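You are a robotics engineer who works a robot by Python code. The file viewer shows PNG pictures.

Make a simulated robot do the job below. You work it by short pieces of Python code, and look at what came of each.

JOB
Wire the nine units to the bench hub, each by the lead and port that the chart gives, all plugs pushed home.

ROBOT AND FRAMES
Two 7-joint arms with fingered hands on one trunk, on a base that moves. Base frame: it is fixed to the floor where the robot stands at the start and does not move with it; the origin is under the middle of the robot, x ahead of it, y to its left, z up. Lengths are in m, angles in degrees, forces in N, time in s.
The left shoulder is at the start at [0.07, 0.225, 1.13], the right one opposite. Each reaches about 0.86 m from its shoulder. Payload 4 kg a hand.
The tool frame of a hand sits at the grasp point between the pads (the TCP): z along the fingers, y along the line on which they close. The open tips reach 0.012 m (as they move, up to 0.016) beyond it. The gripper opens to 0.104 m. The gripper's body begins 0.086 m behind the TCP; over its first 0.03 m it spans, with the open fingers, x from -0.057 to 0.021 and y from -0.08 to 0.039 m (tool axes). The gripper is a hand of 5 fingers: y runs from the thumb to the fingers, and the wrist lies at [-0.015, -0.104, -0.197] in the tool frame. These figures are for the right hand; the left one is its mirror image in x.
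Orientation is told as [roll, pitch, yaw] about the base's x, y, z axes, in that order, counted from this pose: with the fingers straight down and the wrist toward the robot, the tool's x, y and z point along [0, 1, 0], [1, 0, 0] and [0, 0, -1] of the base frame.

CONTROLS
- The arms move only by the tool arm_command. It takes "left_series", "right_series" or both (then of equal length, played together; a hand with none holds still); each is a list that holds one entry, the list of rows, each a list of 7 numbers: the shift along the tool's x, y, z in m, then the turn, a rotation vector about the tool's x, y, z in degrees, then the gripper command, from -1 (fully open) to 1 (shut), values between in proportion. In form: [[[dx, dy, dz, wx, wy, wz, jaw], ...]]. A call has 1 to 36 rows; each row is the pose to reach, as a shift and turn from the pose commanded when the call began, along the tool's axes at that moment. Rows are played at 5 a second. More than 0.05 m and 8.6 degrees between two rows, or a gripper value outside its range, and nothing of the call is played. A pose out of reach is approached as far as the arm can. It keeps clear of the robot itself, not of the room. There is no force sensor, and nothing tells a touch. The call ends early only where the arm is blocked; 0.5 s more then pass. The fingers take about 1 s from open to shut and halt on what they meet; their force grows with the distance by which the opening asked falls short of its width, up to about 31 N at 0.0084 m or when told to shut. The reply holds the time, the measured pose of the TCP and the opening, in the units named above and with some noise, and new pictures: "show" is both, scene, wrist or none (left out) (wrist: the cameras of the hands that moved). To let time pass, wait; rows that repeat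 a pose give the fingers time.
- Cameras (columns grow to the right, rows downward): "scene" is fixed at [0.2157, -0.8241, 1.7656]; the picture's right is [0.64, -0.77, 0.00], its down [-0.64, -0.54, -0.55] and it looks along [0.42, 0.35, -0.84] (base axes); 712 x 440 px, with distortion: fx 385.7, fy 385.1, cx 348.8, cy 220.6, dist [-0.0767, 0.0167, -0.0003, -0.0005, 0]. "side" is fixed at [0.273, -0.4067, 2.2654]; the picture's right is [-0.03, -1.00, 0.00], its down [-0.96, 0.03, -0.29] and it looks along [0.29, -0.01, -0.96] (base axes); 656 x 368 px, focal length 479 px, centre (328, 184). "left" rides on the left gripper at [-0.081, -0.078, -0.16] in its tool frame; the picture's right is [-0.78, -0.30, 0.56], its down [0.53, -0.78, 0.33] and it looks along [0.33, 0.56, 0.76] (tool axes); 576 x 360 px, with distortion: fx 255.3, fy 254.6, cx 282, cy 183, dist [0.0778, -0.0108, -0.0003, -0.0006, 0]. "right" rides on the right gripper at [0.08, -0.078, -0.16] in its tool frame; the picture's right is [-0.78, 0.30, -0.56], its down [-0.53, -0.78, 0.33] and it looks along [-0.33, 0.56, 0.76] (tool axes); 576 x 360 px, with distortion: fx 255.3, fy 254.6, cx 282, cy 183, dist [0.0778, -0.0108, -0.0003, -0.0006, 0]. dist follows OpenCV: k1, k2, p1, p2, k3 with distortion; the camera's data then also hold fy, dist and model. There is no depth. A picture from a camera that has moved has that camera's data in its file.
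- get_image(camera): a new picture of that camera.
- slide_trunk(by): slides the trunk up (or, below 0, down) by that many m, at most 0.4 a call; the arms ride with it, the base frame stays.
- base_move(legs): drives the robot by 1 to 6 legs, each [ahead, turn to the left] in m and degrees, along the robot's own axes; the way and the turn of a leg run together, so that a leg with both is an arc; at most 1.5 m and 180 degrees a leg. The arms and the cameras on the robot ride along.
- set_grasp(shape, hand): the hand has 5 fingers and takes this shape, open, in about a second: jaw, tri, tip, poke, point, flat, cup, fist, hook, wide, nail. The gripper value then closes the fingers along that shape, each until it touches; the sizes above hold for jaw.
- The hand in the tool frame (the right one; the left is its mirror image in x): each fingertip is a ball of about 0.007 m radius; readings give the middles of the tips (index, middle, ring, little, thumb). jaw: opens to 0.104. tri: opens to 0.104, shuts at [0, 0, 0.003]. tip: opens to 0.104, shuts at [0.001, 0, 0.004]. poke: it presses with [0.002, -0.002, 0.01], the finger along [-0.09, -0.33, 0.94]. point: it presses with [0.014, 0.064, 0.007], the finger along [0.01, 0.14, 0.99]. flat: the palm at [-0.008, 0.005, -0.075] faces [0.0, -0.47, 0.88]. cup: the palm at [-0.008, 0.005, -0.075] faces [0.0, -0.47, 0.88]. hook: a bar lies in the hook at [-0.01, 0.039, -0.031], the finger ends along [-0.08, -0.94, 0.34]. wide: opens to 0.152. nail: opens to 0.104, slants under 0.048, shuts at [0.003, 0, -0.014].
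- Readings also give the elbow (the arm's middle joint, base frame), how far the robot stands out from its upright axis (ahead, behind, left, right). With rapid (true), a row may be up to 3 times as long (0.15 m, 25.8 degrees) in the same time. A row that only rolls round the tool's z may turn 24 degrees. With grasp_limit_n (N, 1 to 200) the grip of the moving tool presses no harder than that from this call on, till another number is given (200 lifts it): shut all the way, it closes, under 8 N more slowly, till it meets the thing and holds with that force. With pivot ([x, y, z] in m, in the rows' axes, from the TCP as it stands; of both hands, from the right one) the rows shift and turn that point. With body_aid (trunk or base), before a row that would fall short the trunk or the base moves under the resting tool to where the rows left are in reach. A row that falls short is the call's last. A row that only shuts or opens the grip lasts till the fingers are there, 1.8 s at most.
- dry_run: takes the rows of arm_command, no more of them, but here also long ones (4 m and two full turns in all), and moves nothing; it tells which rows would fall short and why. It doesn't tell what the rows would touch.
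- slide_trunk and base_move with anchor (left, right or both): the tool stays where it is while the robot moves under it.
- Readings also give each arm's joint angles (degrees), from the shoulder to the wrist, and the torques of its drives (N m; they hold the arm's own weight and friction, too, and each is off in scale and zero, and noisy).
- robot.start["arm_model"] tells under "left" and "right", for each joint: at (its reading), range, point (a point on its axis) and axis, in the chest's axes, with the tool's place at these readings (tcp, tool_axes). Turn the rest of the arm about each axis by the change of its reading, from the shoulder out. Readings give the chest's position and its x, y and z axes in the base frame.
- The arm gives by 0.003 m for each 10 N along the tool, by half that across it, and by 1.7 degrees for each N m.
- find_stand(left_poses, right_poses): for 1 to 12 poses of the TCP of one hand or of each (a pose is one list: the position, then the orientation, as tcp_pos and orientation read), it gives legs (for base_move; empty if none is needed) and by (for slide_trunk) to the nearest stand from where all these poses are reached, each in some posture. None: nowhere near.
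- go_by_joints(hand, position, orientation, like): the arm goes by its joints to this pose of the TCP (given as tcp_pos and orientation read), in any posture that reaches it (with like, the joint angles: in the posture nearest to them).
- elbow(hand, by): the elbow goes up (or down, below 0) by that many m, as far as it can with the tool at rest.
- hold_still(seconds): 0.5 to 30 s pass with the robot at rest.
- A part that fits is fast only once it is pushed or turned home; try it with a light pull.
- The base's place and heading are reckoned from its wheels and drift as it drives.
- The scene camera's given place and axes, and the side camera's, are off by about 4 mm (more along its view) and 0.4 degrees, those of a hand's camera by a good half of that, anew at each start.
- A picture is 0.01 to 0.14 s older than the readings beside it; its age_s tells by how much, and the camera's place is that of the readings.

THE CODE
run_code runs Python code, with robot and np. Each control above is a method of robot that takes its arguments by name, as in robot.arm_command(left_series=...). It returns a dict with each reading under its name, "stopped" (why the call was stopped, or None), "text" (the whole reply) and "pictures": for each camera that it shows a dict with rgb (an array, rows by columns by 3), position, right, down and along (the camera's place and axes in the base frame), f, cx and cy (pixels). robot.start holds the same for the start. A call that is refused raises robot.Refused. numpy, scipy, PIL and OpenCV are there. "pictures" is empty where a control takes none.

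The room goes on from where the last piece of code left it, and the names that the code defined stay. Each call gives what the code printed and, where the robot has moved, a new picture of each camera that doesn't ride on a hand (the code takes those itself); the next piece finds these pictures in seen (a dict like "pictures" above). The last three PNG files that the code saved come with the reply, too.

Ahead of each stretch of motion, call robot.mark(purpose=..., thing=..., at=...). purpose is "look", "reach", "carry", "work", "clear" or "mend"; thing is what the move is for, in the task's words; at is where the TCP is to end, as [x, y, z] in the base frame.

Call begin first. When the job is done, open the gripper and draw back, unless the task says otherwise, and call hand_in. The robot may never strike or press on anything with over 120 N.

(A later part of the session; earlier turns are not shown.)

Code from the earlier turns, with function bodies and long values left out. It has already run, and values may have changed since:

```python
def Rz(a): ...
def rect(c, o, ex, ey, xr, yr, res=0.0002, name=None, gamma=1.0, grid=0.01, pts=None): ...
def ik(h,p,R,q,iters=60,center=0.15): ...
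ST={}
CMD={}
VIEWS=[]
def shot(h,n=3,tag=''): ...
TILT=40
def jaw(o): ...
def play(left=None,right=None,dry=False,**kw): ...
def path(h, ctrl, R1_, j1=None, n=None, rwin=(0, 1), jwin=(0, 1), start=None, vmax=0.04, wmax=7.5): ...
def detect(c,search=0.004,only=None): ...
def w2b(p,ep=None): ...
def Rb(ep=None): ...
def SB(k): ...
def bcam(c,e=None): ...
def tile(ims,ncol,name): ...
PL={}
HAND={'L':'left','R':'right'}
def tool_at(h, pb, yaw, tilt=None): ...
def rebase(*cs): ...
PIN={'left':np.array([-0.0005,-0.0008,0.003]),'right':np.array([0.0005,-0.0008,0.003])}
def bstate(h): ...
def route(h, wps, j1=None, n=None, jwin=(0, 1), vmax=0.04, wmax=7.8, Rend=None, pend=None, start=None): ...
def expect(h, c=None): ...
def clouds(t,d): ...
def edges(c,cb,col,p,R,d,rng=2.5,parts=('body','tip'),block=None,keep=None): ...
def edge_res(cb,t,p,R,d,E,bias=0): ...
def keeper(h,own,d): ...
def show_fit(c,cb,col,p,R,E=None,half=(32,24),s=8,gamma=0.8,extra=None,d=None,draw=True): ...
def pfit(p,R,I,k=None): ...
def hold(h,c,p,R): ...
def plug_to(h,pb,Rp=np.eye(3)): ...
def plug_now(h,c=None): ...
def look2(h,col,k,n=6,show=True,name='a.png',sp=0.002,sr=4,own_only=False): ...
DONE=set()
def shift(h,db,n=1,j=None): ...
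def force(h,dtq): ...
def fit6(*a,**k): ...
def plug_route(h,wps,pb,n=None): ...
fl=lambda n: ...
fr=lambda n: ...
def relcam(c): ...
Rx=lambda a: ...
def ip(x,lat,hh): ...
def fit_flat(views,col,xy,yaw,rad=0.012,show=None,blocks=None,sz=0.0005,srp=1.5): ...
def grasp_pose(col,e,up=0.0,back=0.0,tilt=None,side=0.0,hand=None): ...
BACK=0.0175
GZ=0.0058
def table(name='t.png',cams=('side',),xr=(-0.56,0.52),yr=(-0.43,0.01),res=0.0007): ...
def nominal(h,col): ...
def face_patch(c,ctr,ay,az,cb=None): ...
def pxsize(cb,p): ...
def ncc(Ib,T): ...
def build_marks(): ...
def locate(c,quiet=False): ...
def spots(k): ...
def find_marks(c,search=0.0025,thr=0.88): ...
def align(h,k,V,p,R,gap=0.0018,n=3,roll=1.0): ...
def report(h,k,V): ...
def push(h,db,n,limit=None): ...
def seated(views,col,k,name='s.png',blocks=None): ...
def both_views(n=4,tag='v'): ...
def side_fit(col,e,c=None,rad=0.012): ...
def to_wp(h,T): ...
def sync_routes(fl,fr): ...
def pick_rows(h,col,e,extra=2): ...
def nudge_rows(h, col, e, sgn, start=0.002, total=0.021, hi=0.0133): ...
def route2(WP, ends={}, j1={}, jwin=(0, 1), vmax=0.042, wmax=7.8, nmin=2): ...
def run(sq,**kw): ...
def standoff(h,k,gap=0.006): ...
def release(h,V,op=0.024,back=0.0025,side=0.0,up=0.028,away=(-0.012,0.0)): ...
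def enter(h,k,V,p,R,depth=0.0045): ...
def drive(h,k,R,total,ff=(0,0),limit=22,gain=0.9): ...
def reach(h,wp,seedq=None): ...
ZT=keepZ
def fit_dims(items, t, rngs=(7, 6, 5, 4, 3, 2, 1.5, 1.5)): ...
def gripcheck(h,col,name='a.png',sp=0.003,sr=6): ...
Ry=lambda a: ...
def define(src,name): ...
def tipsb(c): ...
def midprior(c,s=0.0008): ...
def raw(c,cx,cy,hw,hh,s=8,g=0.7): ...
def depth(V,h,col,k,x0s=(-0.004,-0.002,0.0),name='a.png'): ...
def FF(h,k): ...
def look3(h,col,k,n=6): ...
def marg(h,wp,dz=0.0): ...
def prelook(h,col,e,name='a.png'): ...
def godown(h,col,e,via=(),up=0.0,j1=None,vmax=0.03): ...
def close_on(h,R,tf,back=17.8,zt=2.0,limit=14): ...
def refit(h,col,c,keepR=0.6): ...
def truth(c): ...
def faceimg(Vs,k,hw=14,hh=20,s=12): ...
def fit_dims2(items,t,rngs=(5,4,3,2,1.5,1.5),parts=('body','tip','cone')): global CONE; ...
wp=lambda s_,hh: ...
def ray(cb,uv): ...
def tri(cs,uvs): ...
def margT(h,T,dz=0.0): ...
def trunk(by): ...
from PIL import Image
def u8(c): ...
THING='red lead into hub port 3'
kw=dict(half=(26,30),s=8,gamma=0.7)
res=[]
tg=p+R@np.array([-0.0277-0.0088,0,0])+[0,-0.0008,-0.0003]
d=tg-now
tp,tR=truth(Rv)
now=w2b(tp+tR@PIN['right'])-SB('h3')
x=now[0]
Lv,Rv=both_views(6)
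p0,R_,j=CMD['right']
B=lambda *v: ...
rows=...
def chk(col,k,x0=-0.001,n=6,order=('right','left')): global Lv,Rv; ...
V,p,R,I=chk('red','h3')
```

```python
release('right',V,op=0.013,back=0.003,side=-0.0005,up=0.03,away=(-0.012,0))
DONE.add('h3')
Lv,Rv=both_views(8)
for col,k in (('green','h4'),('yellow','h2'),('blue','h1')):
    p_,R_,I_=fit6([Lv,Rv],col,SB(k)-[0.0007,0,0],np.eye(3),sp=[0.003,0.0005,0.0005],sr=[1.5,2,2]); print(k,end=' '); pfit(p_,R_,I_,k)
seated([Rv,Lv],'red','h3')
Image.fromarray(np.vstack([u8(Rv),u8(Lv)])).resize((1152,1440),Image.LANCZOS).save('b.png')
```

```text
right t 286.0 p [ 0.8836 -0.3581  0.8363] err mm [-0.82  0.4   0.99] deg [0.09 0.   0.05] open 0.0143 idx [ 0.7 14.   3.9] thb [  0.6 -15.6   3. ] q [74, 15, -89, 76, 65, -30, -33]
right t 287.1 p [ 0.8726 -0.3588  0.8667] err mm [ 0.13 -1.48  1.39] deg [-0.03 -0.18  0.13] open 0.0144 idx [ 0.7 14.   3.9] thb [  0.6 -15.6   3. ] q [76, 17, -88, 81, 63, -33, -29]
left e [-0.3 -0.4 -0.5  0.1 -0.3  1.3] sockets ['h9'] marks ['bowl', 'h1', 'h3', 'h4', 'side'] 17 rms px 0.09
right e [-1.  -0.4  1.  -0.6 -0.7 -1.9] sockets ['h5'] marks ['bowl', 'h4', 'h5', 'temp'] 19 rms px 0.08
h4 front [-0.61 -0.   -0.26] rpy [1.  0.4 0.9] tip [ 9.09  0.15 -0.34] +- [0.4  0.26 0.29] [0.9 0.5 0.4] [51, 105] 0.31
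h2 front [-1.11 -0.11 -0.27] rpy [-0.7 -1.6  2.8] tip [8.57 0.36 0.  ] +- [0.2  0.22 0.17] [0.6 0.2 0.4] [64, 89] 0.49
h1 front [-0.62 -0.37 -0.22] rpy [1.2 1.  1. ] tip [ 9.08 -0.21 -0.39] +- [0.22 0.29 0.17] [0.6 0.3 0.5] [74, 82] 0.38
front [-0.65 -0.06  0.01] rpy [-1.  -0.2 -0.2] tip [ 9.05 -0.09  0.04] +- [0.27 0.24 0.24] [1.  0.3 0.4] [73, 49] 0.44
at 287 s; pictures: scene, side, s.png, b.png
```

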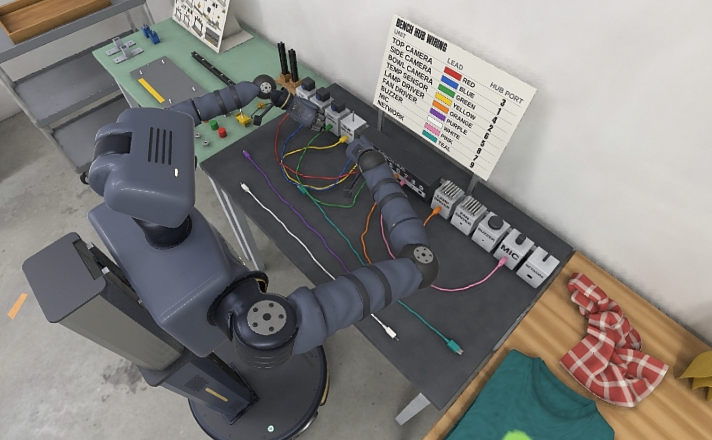

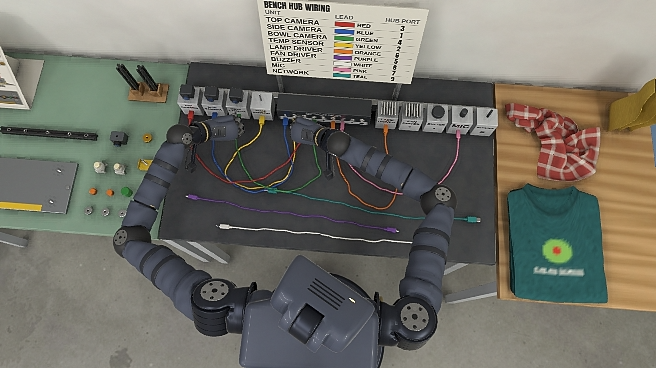

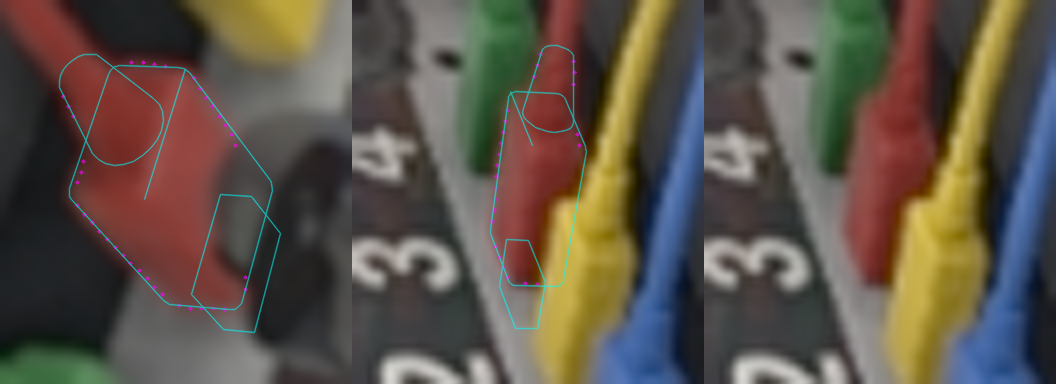

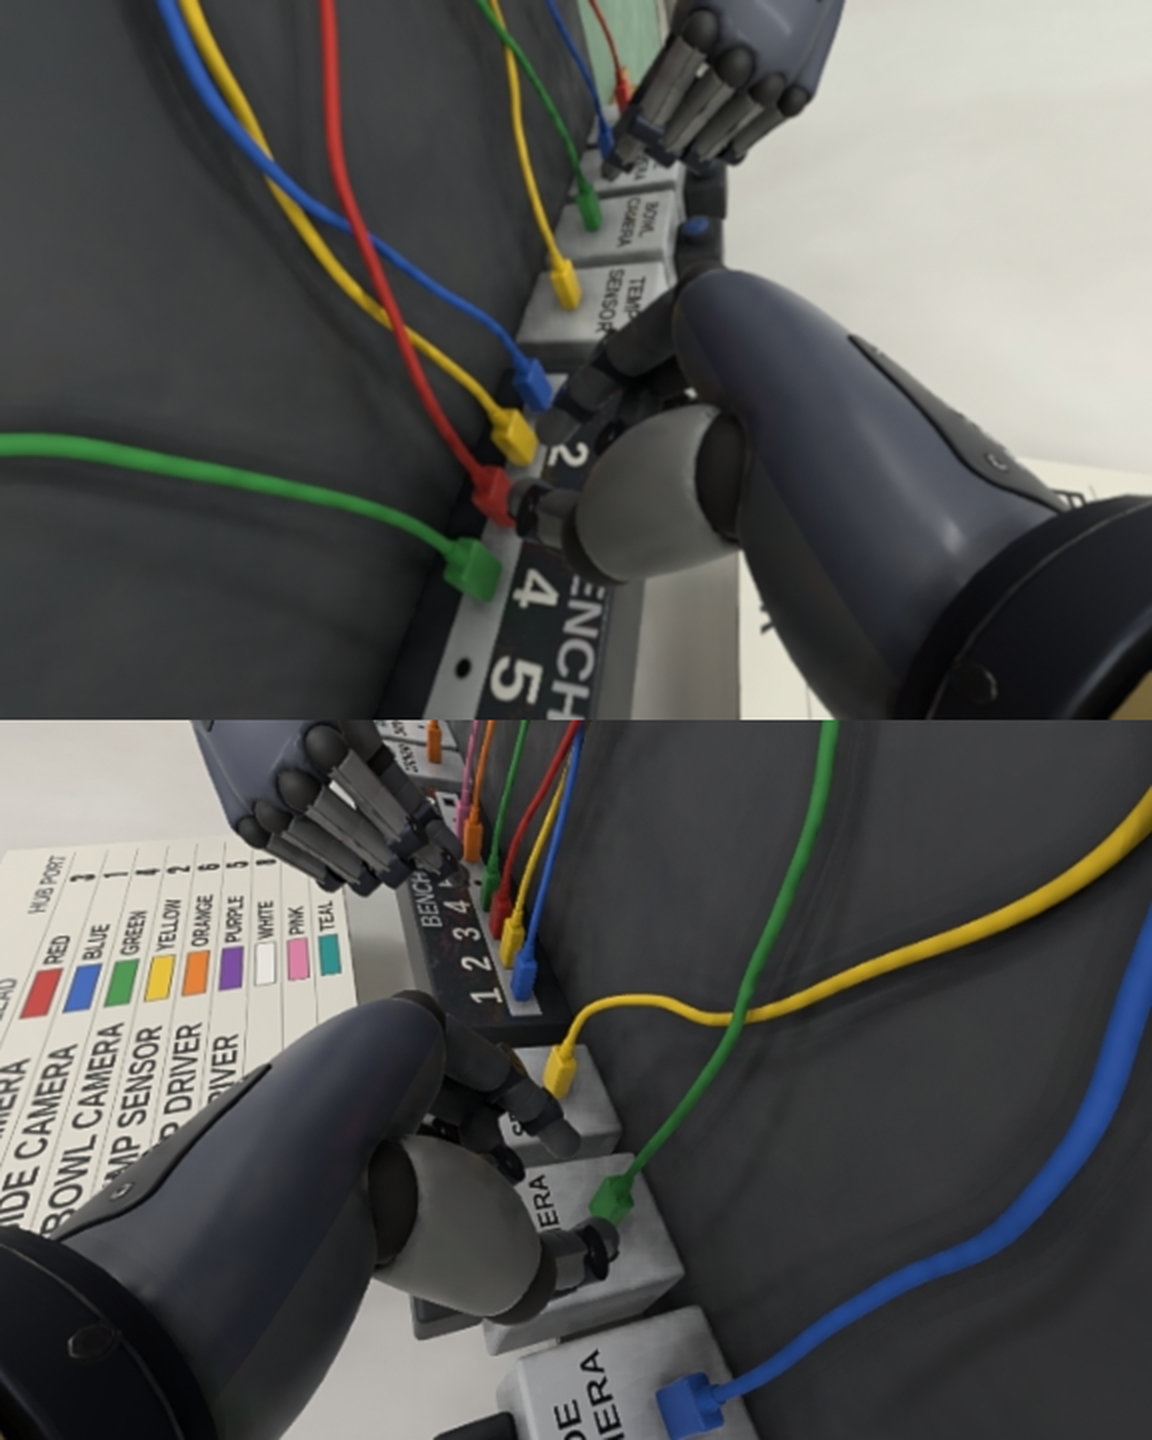

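```python
def boot_grip(h,k,p,R,view,op=0.013,lift=0.0,back=0.0088,side=0.0):
    # fingertips astride the boot of a plug that sits in socket k, then close and straighten
    rebase(view); tp,tR=truth(view); now=w2b(tp+tR@PIN[h]); p0,R_,j=CMD[h]; B=lambda v:p0+Rb()@(np.array(v)-now)
    tg=p+R@np.array([-0.0277-back,0,0])+[0,side,-0.0003]; top=np.array([tg[0]-0.002,tg[1],max(now[2]-0.004,0.022)])
    rows=path(h,[B([now[0],tg[1],now[2]+lift]),B(top)],R_,j1=jaw(op),n=4,vmax=0.02)
    rows+=[(B(tg+[-0.001,0,dz]),R_,jaw(op)) for dz in (0.012,0.004,0.0)]
    play(**{h:rows}); return tg
def boot_push(h,k,view,total=0.009,ff=(0,-0.0007),limit=20):
    rebase(view); tp,tR=truth(view); now=w2b(tp+tR@PIN[h])-SB(k); p0,R_,j=CMD[h]; B=lambda *v:p0+Rb()@(np.array(v)-now); x=now[0]
    play(**{h:[(B(x,now[1],now[2]*0.5),R_,jaw(0.008)),(B(x,now[1]*0.6,-0.0002),R_,1.0),(B(x+0.0005,0,-0.0005),R_,1.0)]},grasp_limit_n=14)
    n=int(np.ceil(total/0.003))
    play(**{h:[(B(x+total*f,ff[0]*f,-0.0008+ff[1]*f),R_,1.0) for f in np.arange(1,n+1)/n]},grasp_limit_n=limit); print('tilt',ST['chest axes'][2])
THING='yellow lead in hub port 2'
p,R,I=fit6([Lv,Rv],'yellow',SB('h2')-[0.0007,0,0],np.eye(3),sp=[0.003,0.0005,0.0005],sr=[1.5,2,2])
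robot.mark(purpose='reach',thing=THING,at=tool_at('right',SB('h2')+[-0.037,0,0],0)[0].tolist())
tg=boot_grip('right','h2',p,R,Rv,side=0.0005); print(np.round((tg-SB('h2'))*1000,1))
V,p,R,I=chk('yellow','h2')
```

```text
right t 288.8 p [ 0.8862 -0.3289  0.8317] err mm [-0.87  0.09 -0.83] deg [-0.13  0.14  0.23] open 0.0144 idx [ 0.7 14.   3.9] thb [  0.6 -15.6   3. ] q [74, 10, -89, 72, 63, -30, -31]
[-37.6  -1.4  -1.6]
left e [-0.1 -0.5 -0.4 -0.1  0.2  1.3] sockets [] marks ['bowl', 'h1', 'side'] 11 rms px 0.09
right e [ 0.2  0.3 -0.5 -1.3  0.2 -1.1] sockets [] marks ['bowl'] 11 rms px 0.1
front [-0.85 -0.61 -0.04] rpy [-0.6 -2.7  0.4] tip [ 8.84 -0.55  0.42] +- [0.28 0.52 0.29] [1.3 0.6 1. ] [36, 38] 0.46
tips [[-38.6, 14.4, -2.6], [-38.6, -15.2, -4.6]]
at 289 s; pictures: scene, side, a.png
```

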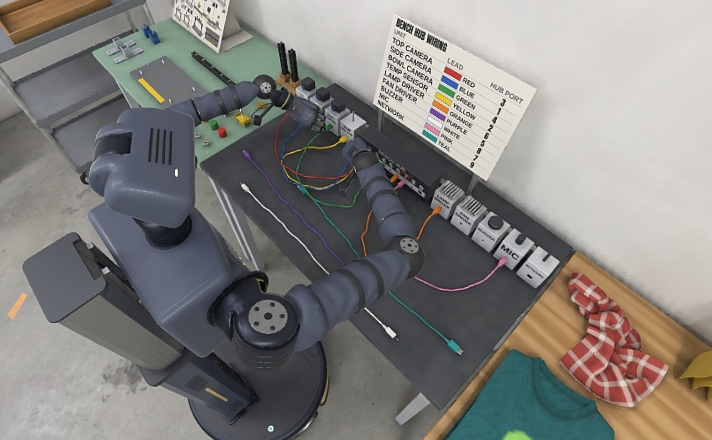

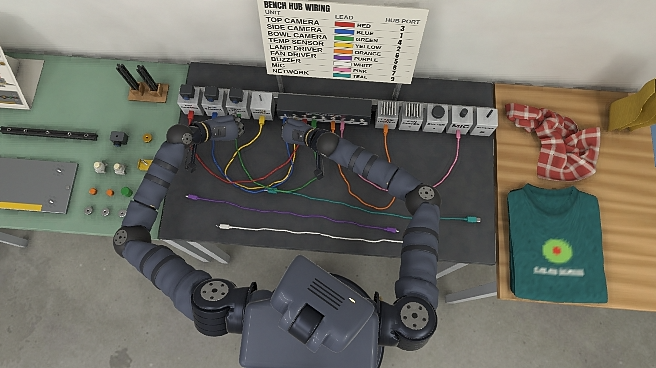

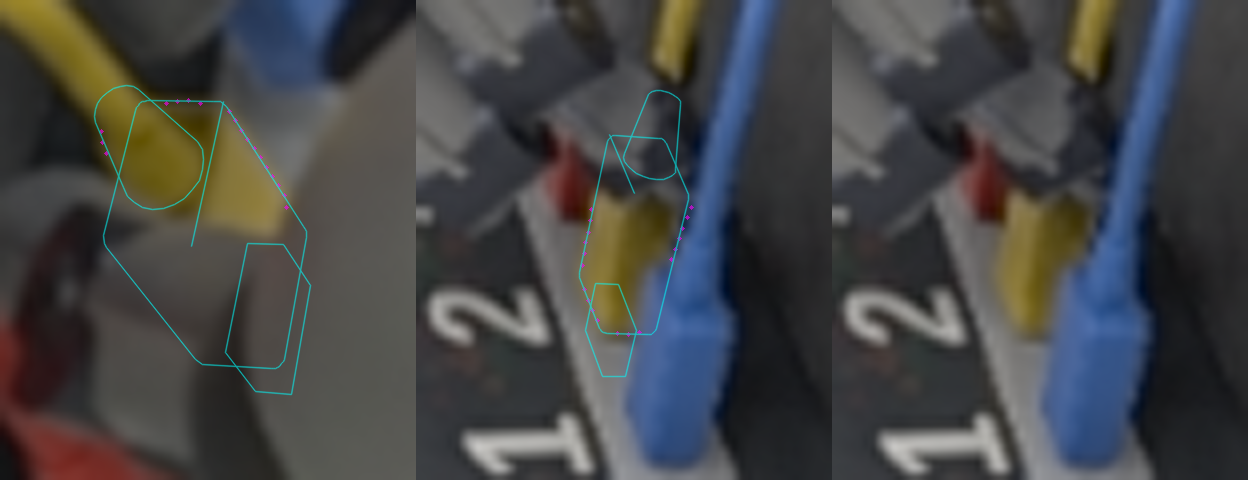

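```python
robot.mark(purpose='work',thing=THING,at=tool_at('right',SB('h2')+[-0.035,0,0],0)[0].tolist())
boot_push('right','h2',Rv,total=0.010,ff=(-0.0012,-0.0007))
V,p,R,I=chk('yellow','h2')
```

```text
right t 289.9 p [ 0.8863 -0.3308  0.8355] err mm [-1.24 -3.15  1.86] deg [-0.01 -0.14 -0.07] open 0.0052 idx [4.4 6.2 2.4] thb [ 0.5 -8.7  2.4] q [74, 10, -89, 72, 63, -30, -31]
right t 291.3 p [ 0.8846 -0.3284  0.8325] err mm [-12.23   1.57  -0.14] deg [0.06 0.56 0.3 ] open 0.0038 idx [2.6 2.8 2. ] thb [-1.  -5.3  1.8] q [74, 10, -89, 71, 66, -30, -34]
tilt [-0.0028, 0.0, 1.0]
left e [-1.   0.4 -0.6 -0.2  0.2 -0.2] sockets [] marks ['bowl', 'side'] 7 rms px 0.04
right e [-0.  -0.6  0.8 -1.5 -0.3  0.3] sockets [] marks ['bowl', 'h3', 'side'] 20 rms px 0.15
front [-1.1   1.12  0.46] rpy [ 1.6 -1.4 -1.8] tip [8.59 0.82 0.69] +- [0.31 0.91 0.37] [1.  0.7 1.8] [15, 50] 0.57
tips [[-42.8, 4.0, -1.5], [-39.8, -4.2, -0.0]]
at 291 s; pictures: scene, side, a.png
```

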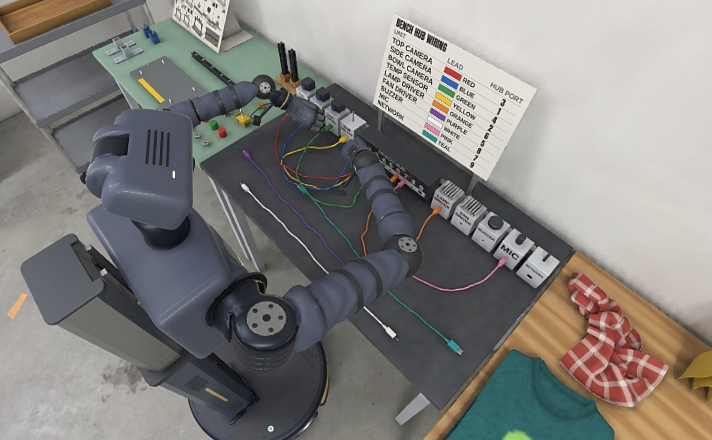

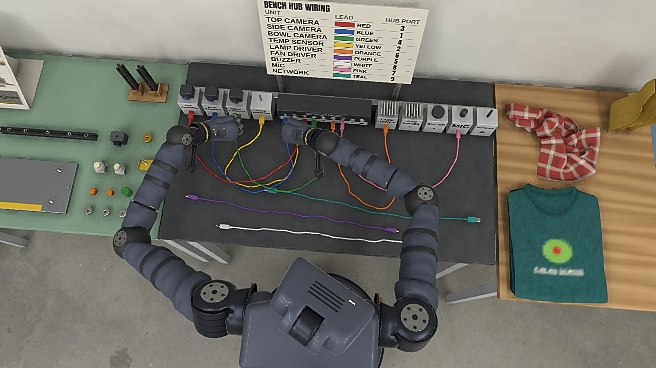

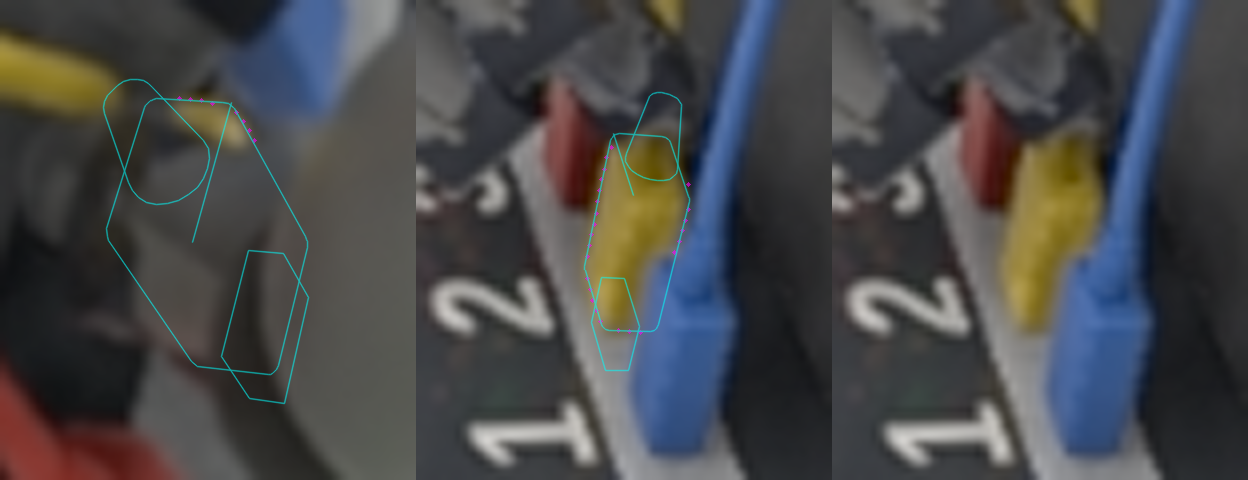

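```python
release('right',V,op=0.012,back=0.0015,side=0.0,up=0.032,away=(-0.012,0))
Lv,Rv=both_views(8)
for col,k in (('green','h4'),('red','h3'),('blue','h1')):
    p_,R_,I_=fit6([Lv,Rv],col,SB(k)-[0.0007,0,0],np.eye(3),sp=[0.003,0.0005,0.0005],sr=[1.5,2,2]); print(k,end=' '); pfit(p_,R_,I_,k)
seated([Rv,Lv],'yellow','h2')
print(PL)
table()
```

```text
right t 292.8 p [ 0.8837 -0.3283  0.8327] err mm [-0.26 -1.47 -0.01] deg [-0.01 -0.14  0.13] open 0.0124 idx [ 0.8 14.5  4.1] thb [ -0.2 -14.9   2.9] q [74, 10, -89, 73, 61, -30, -30]
right t 293.9 p [ 0.8725 -0.3258  0.8657] err mm [ 0.45 -0.39  0.99] deg [ 0.08 -0.24 -0.08] open 0.0118 idx [ 0.1 12.7  3.2] thb [ -0.2 -13.8   2.9] q [77, 12, -89, 79, 61, -34, -25]
left e [ 0.1 -0.6 -0.4 -0.5 -0.1  0.9] sockets ['h9'] marks ['bowl', 'h1', 'h3', 'side'] 14 rms px 0.08
right e [-0.1  0.6 -0.9  1.8  0.1  0.5] sockets [] marks ['bowl', 'h1', 'h3', 'h4'] 9 rms px 0.1
h4 front [-0.56  0.08 -0.29] rpy [2.  0.6 1.2] tip [ 9.14  0.29 -0.39] +- [0.43 0.17 0.3 ] [0.8 0.5 0.3] [41, 114] 0.38
h3 front [-0.81 -0.03 -0.04] rpy [-1.2  0.1 -0.4] tip [ 8.89 -0.09 -0.06] +- [0.28 0.17 0.19] [0.8 0.3 0.3] [45, 103] 0.42
h1 front [-1.05  0.12  0.1 ] rpy [1.9 0.7 2.2] tip [ 8.64  0.49 -0.02] +- [0.22 0.28 0.18] [0.7 0.3 0.5] [75, 74] 0.4
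front [-1.26  0.35  0.18] rpy [ 0.5  2.6 -1. ] tip [ 8.43  0.17 -0.26] +- [0.22 0.22 0.23] [0.8 0.3 0.4] [57, 61] 0.6
{('yellow', 'L'): array([-0.0107,  0.3397, 28.6   ]), ('yellow', 'R'): array([  -0.184 ,   -0.2677, -106.9   ]), ('blue', 'L'): array([-0.1511,  0.0824, 92.    ]), ('blue', 'R'): array([ -0.1278,  -0.5257, -87.5   ]), ('green', 'L'): array([-0.2151,  0.0036, 87.5   ]), ('green', 'R'): array([ -0.1671,  -0.3507, -98.    ]), ('red', 'L'): array([-0.2257,  0.4389, 88.9   ]), ('red', 'R'): array([  -0.2366,   -0.1171, -100.5   ]), ('orange', 'L'): array([-0.1989,  0.0302, 94.    ]), ('orange', 'R'): array([ -0.1578,  -0.3796, -93.3   ]), ('pink', 'L'): array([-0.1682,  0.0193, 88.5   ]), ('pink', 'R'): array([ -0.2076,  -0.4065, -90.    ]), ('teal', 'L'): array([-0.2721,  0.1569, 84.5639]), ('teal', 'R'): array([ -0.2846,  -0.4981, -90.    ]), ('purple', 'L'): array([-0.2834,  0.404 , 84.    ]), ('purple', 'R'): array([ -0.3393,  -0.2501, -94.9296]), ('white', 'L'): array([-0.3671,  0.2903, 90.    ]), ('white', 'R'): array([ -0.3717,  -0.366 , -90.    ])}
at 294 s; pictures: scene, side, s.png, t.png
```

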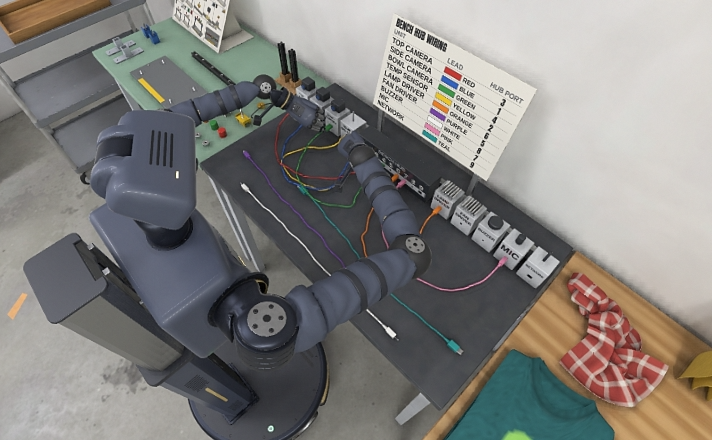

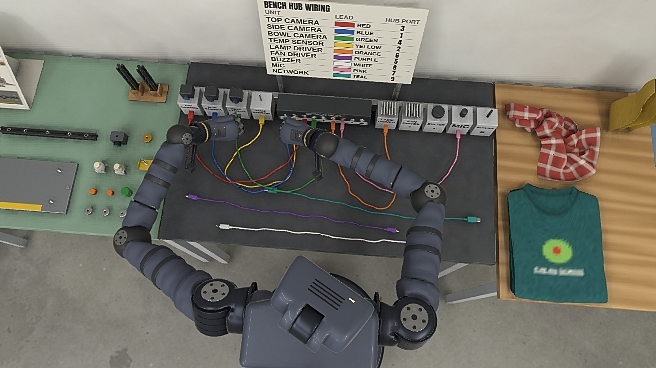

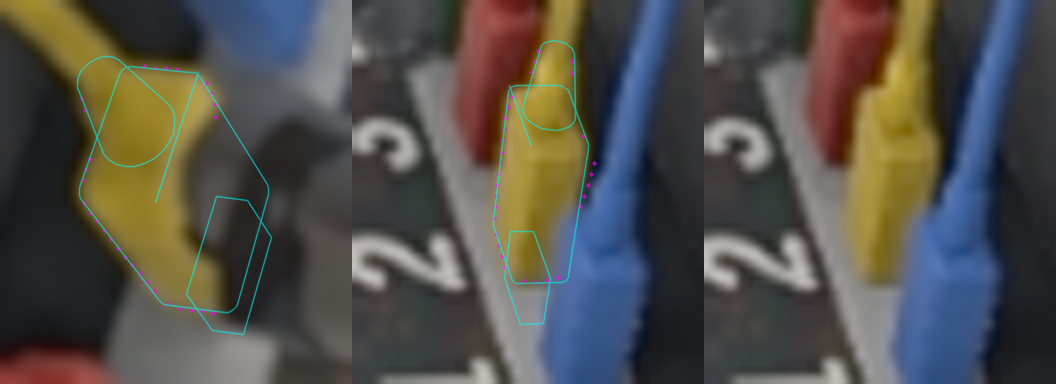

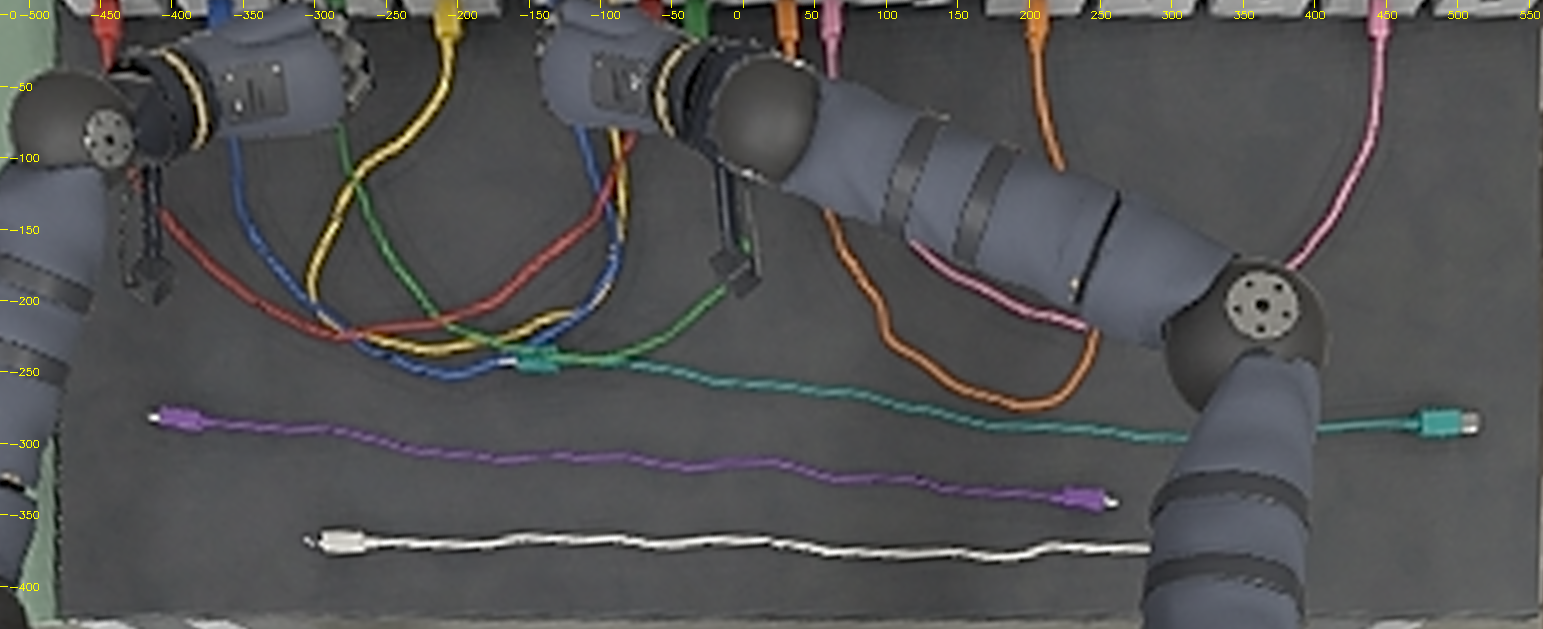

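```python
PL['teal','L']=np.array([-0.240,0.158,88.]); PL['teal','R']=np.array([-0.2846,-0.4981,-90.])
PL['purple','R']=np.array([-0.3427,-0.252,-95]); PL['white','L']=np.array([-0.3694,0.292,89.5]); PL['white','R']=np.array([-0.3758,-0.368,-90])
print(ST['chest position'], BACK, GZ, TILT)
def mT(h,T,dz):
    Cx=np.array(ST['chest axes']); c=np.array(ST['chest position'])+[0,0,dz]; best=-999
    for q0 in ([47,10,-70,85,-5,-100,44],[80,15,-115,90,30,-95,75],[60,50,-80,90,20,-70,30],[44,44,-47,62,106,-53,-118],[50,45,-55,40,120,-65,-135],[65,45,-95,35,-15,60,30]):
        r=ik(h,Cx@(T[0]-c),Cx@T[1],q0,120); best=max(best,r[2] if r[1]<0.001 else -r[1]*1000)
    return int(round(best))
for dz in (0,0.035,0.07,0.11):
    o=[(c+e,mT(HAND[e],grasp_pose(c,e),dz)) for c in('teal','purple','white') for e in 'LR']
    o+=[(k,mT(h,tool_at(h,SB(k)+[-0.008,0,0.002],0),dz)) for h,k in (('left','h9'),('right','net'),('left','h5'),('right','fan'),('left','h8'),('right','buzz'))]
    print(dz,o)
c=shot('side',6); VIEWS.pop(); c2=shot('scene',6); VIEWS.pop()
tile([rect(bcam(x),[-0.24,0.14,ZT+0.006],[0,-1,0],[1,0,0],(-0.12,0.12),(-0.06,0.06),0.00025,gamma=0.8,grid=0.02) for x in (c,c2)],1,'t.png')
```

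```text
[0.2276, -0.3733, 1.1186] 0.0175 0.0058 40
0 [('tealL', 15), ('tealR', 12), ('purpleL', 8), ('purpleR', 8), ('whiteL', -26), ('whiteR', -35), ('h9', 33), ('net', 30), ('h5', 49), ('fan', 67), ('h8', 37), ('buzz', 67)]
0.035 [('tealL', 18), ('tealR', 16), ('purpleL', 12), ('purpleR', 12), ('whiteL', 0), ('whiteR', -6), ('h9', 32), ('net', 23), ('h5', 49), ('fan', 67), ('h8', 36), ('buzz', 64)]
0.07 [('tealL', 21), ('tealR', 20), ('purpleL', 17), ('purpleR', 17), ('whiteL', 6), ('whiteR', 5), ('h9', 30), ('net', -1), ('h5', 47), ('fan', 66), ('h8', 34), ('buzz', 60)]
0.11 [('tealL', 25), ('tealR', 26), ('purpleL', 23), ('purpleR', 23), ('whiteL', 12), ('whiteR', 12), ('h9', 27), ('net', -14), ('h5', 44), ('fan', 63), ('h8', 32), ('buzz', 54)]
at 294 s; pictures: t.png
```

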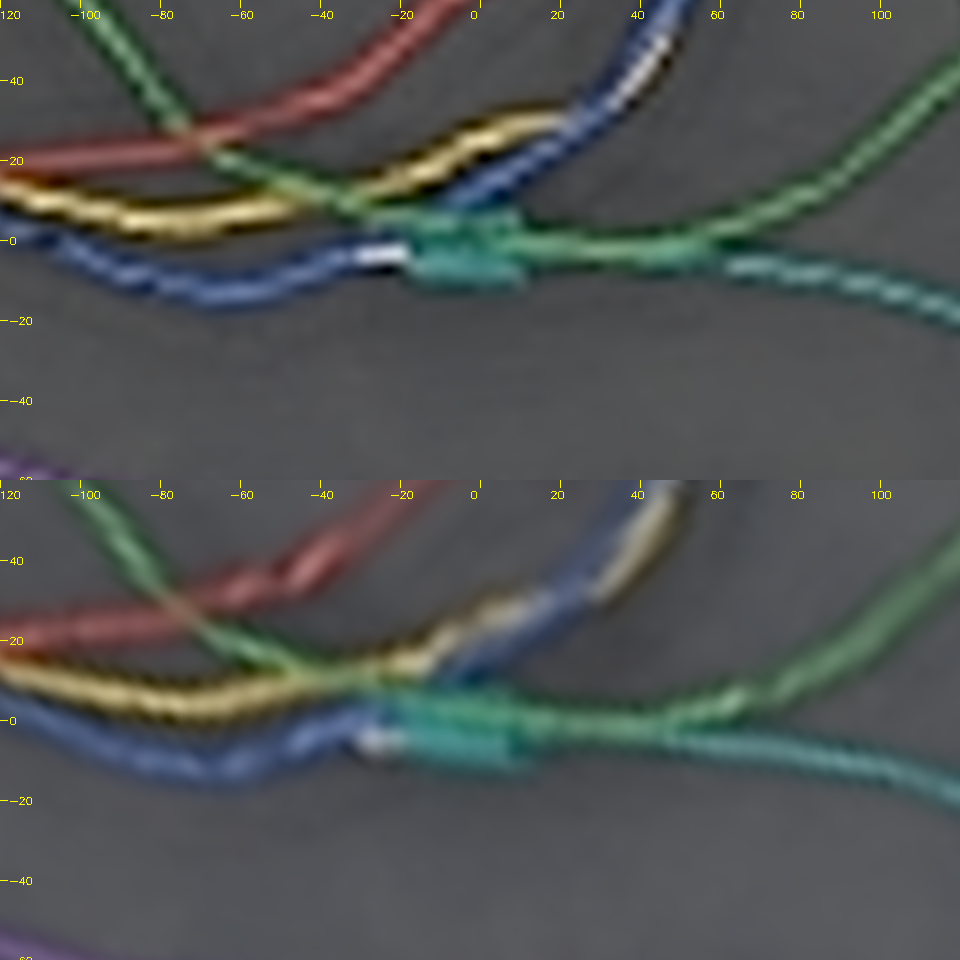

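```python
rebase(Lv); rebase(Rv)
THING='teal lead'
TR=grasp_pose('teal','R',back=0.001); wr=to_wp('right',TR); print(np.round(wr,4))
WP={'right':[(-0.085,0.03,0.06,-8),(-0.20,-0.28,0.07,-55),(wr[0],wr[1]+0.004,wr[2]+0.035,wr[3]),wr],
    'left':[(-0.075,0.28,0.05,8),(-0.19,0.22,0.06,52),(-0.258,0.145,0.03,84),(-0.265,0.139,0.012,88)]}
sq=route2(WP,j1={'left':jaw(0.028),'right':jaw(0.028)},jwin=(0.1,0.6))
robot.mark(purpose='reach',thing=THING,at=TR[0].tolist())
print(len(sq['left'])); print(run(sq))
cR,pR,RR,tfR=prelook('right','teal','R',name='a.png')
cL=shot('left',6,'pre'); detect(cL,0.003); [cL['obs'].pop(k,None) for k in DONE]; locate(cL)
Image.fromarray(u8(cL)).resize((1728,1080),Image.LANCZOS).save('b.png')
```

```text
[ -0.2846  -0.4796  -0.0252 -90.      40.    ]
21
DRY 21 every row is in reach
left fingertips at the last pose, as now bent (base frame): [[0.689, -0.258, 0.84], [0.662, -0.279, 0.886], [0.66, -0.271, 0.902], [0.659, -0.266, 0.914], [0.649, -0.251, 0.842]]
right fingertips at the last pose, as now bent (base frame): [[0.591, -0.87, 0.806], [0.577, -0.842, 0.852], [0.573, -0.85, 0.868], [0.572, -0.854, 0.881], [0.564, -0.867, 0.807]]
left t 298.9 p [ 0.6693 -0.2548  0.8444] err mm [-0.44  2.49 -1.59] deg [ 0.2  -0.03 -0.09] open 0.0275 idx [-0.5 21.1  3.8] thb [ -0.1 -21.9   3.1] q [90, 24, -114, 128, 44, -115, 89]
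right t 298.9 p [ 0.5767 -0.8661  0.811 ] err mm [-0.62  0.01  2.21] deg [-0.11 -0.09  0.11] open 0.0275 idx [ 0.3 19.9  4.2] thb [ -1.3 -22.4   2.9] q [54, 85, -86, 133, 11, -80, 54]
True
right e [-0.8 -0.2 -0.6  0.9  0.3 -0.8] sockets ['net'] marks ['mic', 'net'] 15 rms px 0.08
front [-287.1  -500.45  -25.39] rpy [  0.3   0.7 -89.1] tip [-286.91 -512.75  -25.55] +- [0.7  1.1  0.47] [2.5 0.7 1. ] [33] 0.3
hand off [ 0.1 -0.2  2.2] tips in plug frame [[-19.5, 23.7, 1.3], [-19.7, -18.6, 3.4]]
left e [-0.5  0.2  0.3 -0.7 -0.5  1.1] sockets [] marks ['h1', 'temp'] 19 rms px 0.05
at 299 s; pictures: scene, side, a.png, b.png
```

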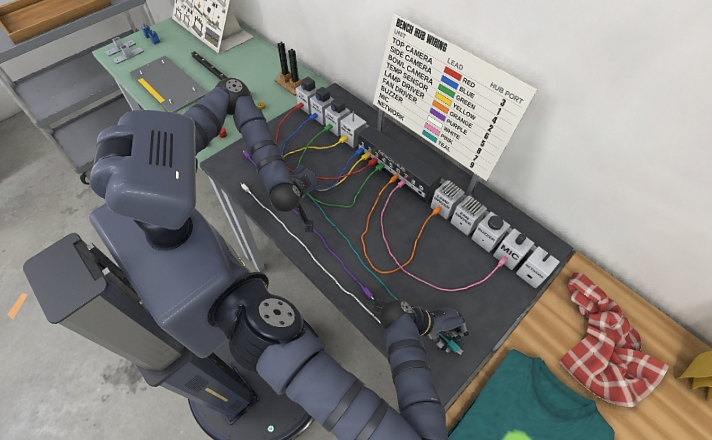

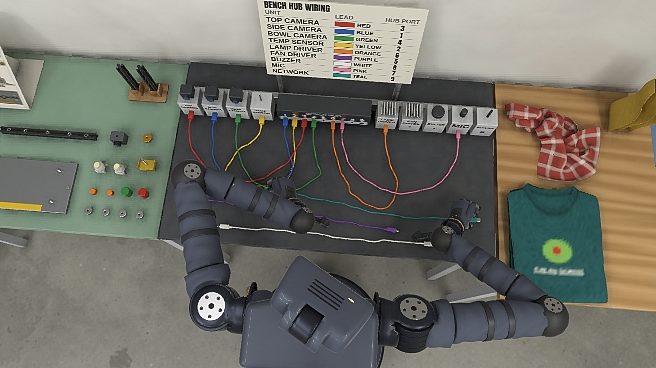

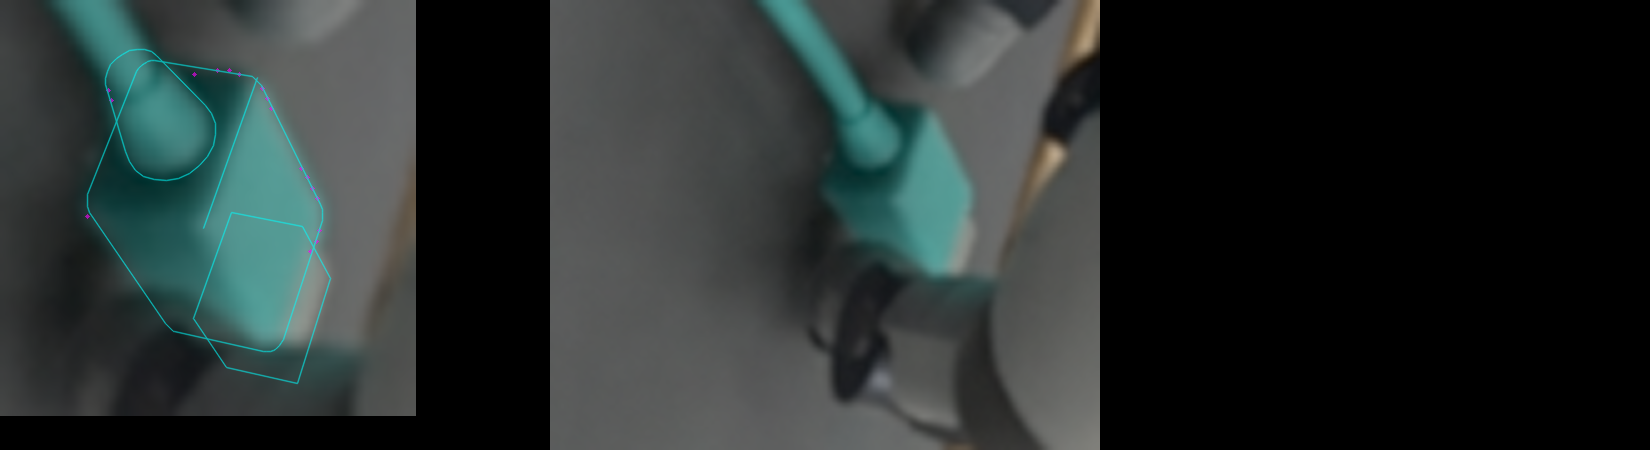

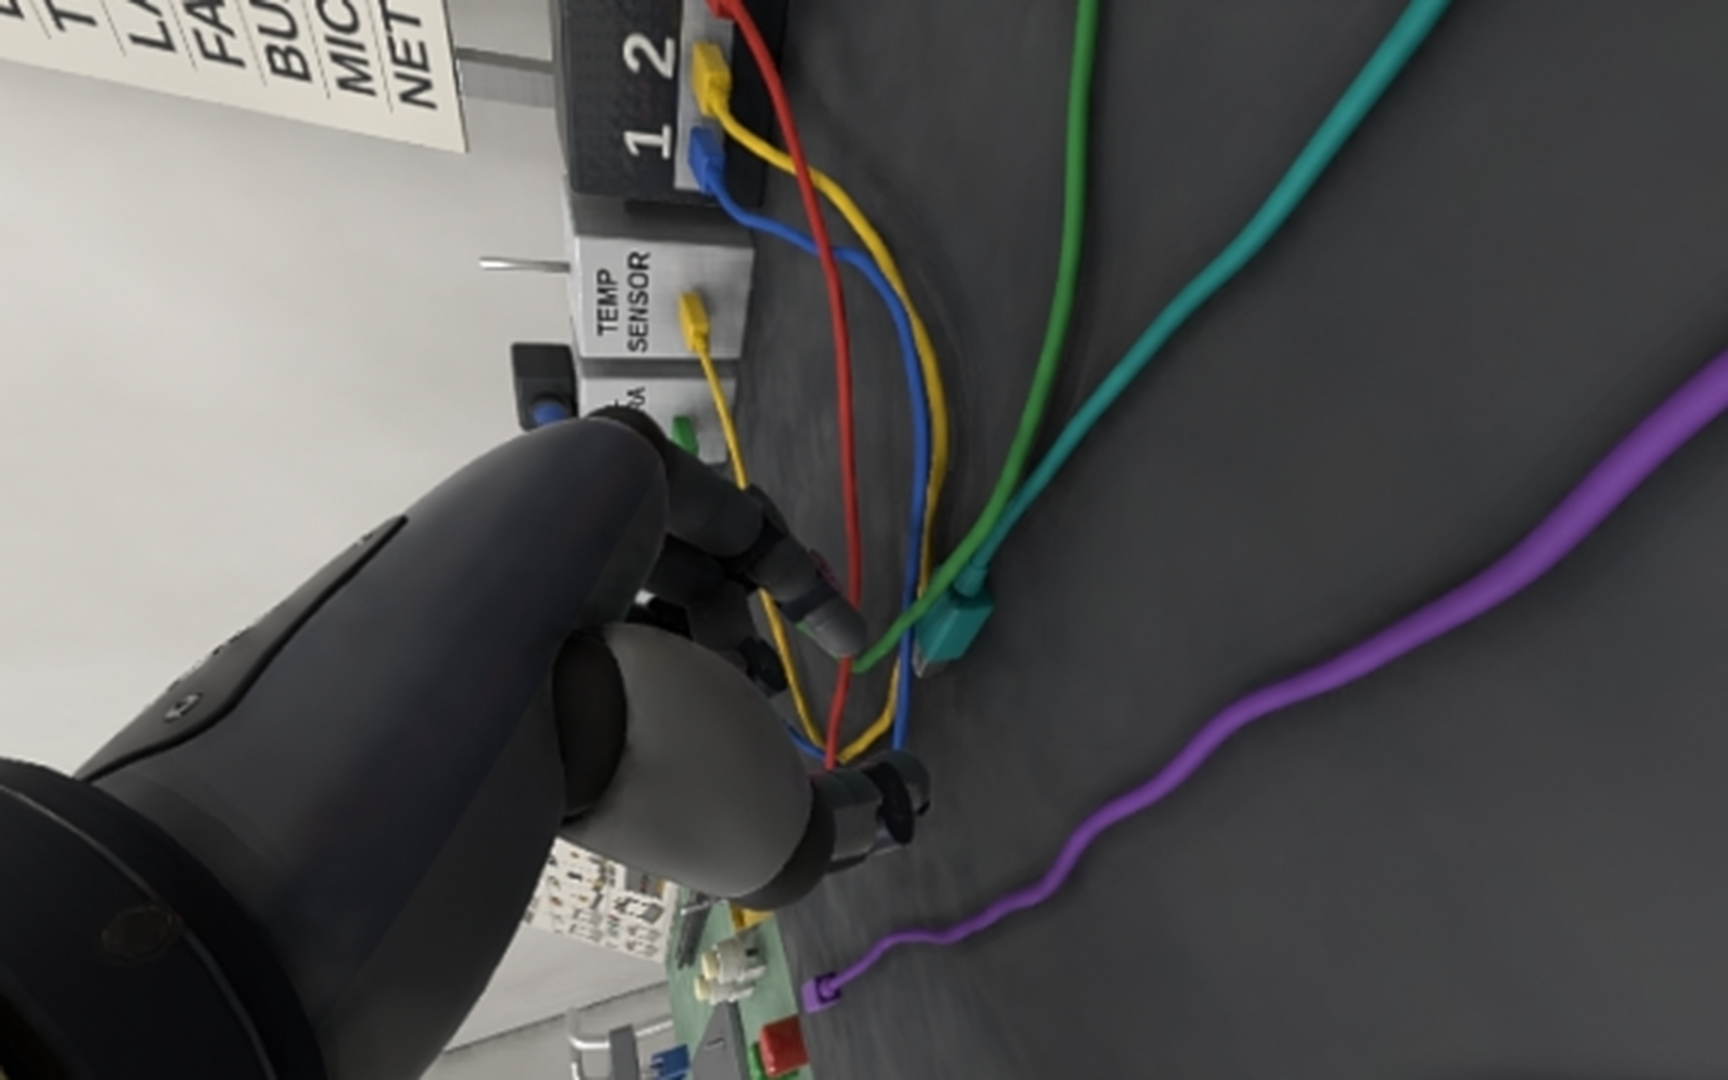

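```python
p,R,I=fit6([cL],'teal',np.array([-0.242,0.158,ZT+0.0058]),Rz(90),sp=[0.004,0.004,0.0005],sr=[3,1.5,6],soff=0.2,rng0=3,iters=7); pfit(p,R,I); pTL,RTL=p,R
im1=show_fit(cL,I['cbs'][0],'teal',p,R,I['E'][0],half=(36,36),s=7,gamma=0.7)
ims=[rect(bcam(cL),[-0.24,0.14,ZT+z],[0,-1,0],[1,0,0],(-0.06,0.09),(-0.03,0.05),0.00025,gamma=0.7,grid=0.01) for z in (0.008,0.015,0.020)]
ims.append(rect(bcam(c),[-0.24,0.14,ZT+0.012],[0,-1,0],[1,0,0],(-0.06,0.09),(-0.03,0.05),0.00025,gamma=0.8,grid=0.01))
tile(ims,2,'t.png'); tile([im1],1,'a.png')
Image.fromarray(u8(cR)).resize((1728,1080),Image.LANCZOS).save('b.png')
```

```text
front [-240.8   156.97  -25.47] rpy [ 1.5  0.8 88.6] tip [-240.5   169.27  -25.64] +- [0.53 0.75 0.47] [1.6 0.7 0.9] [83] 0.32
at 299 s; pictures: t.png, a.png, b.png
```

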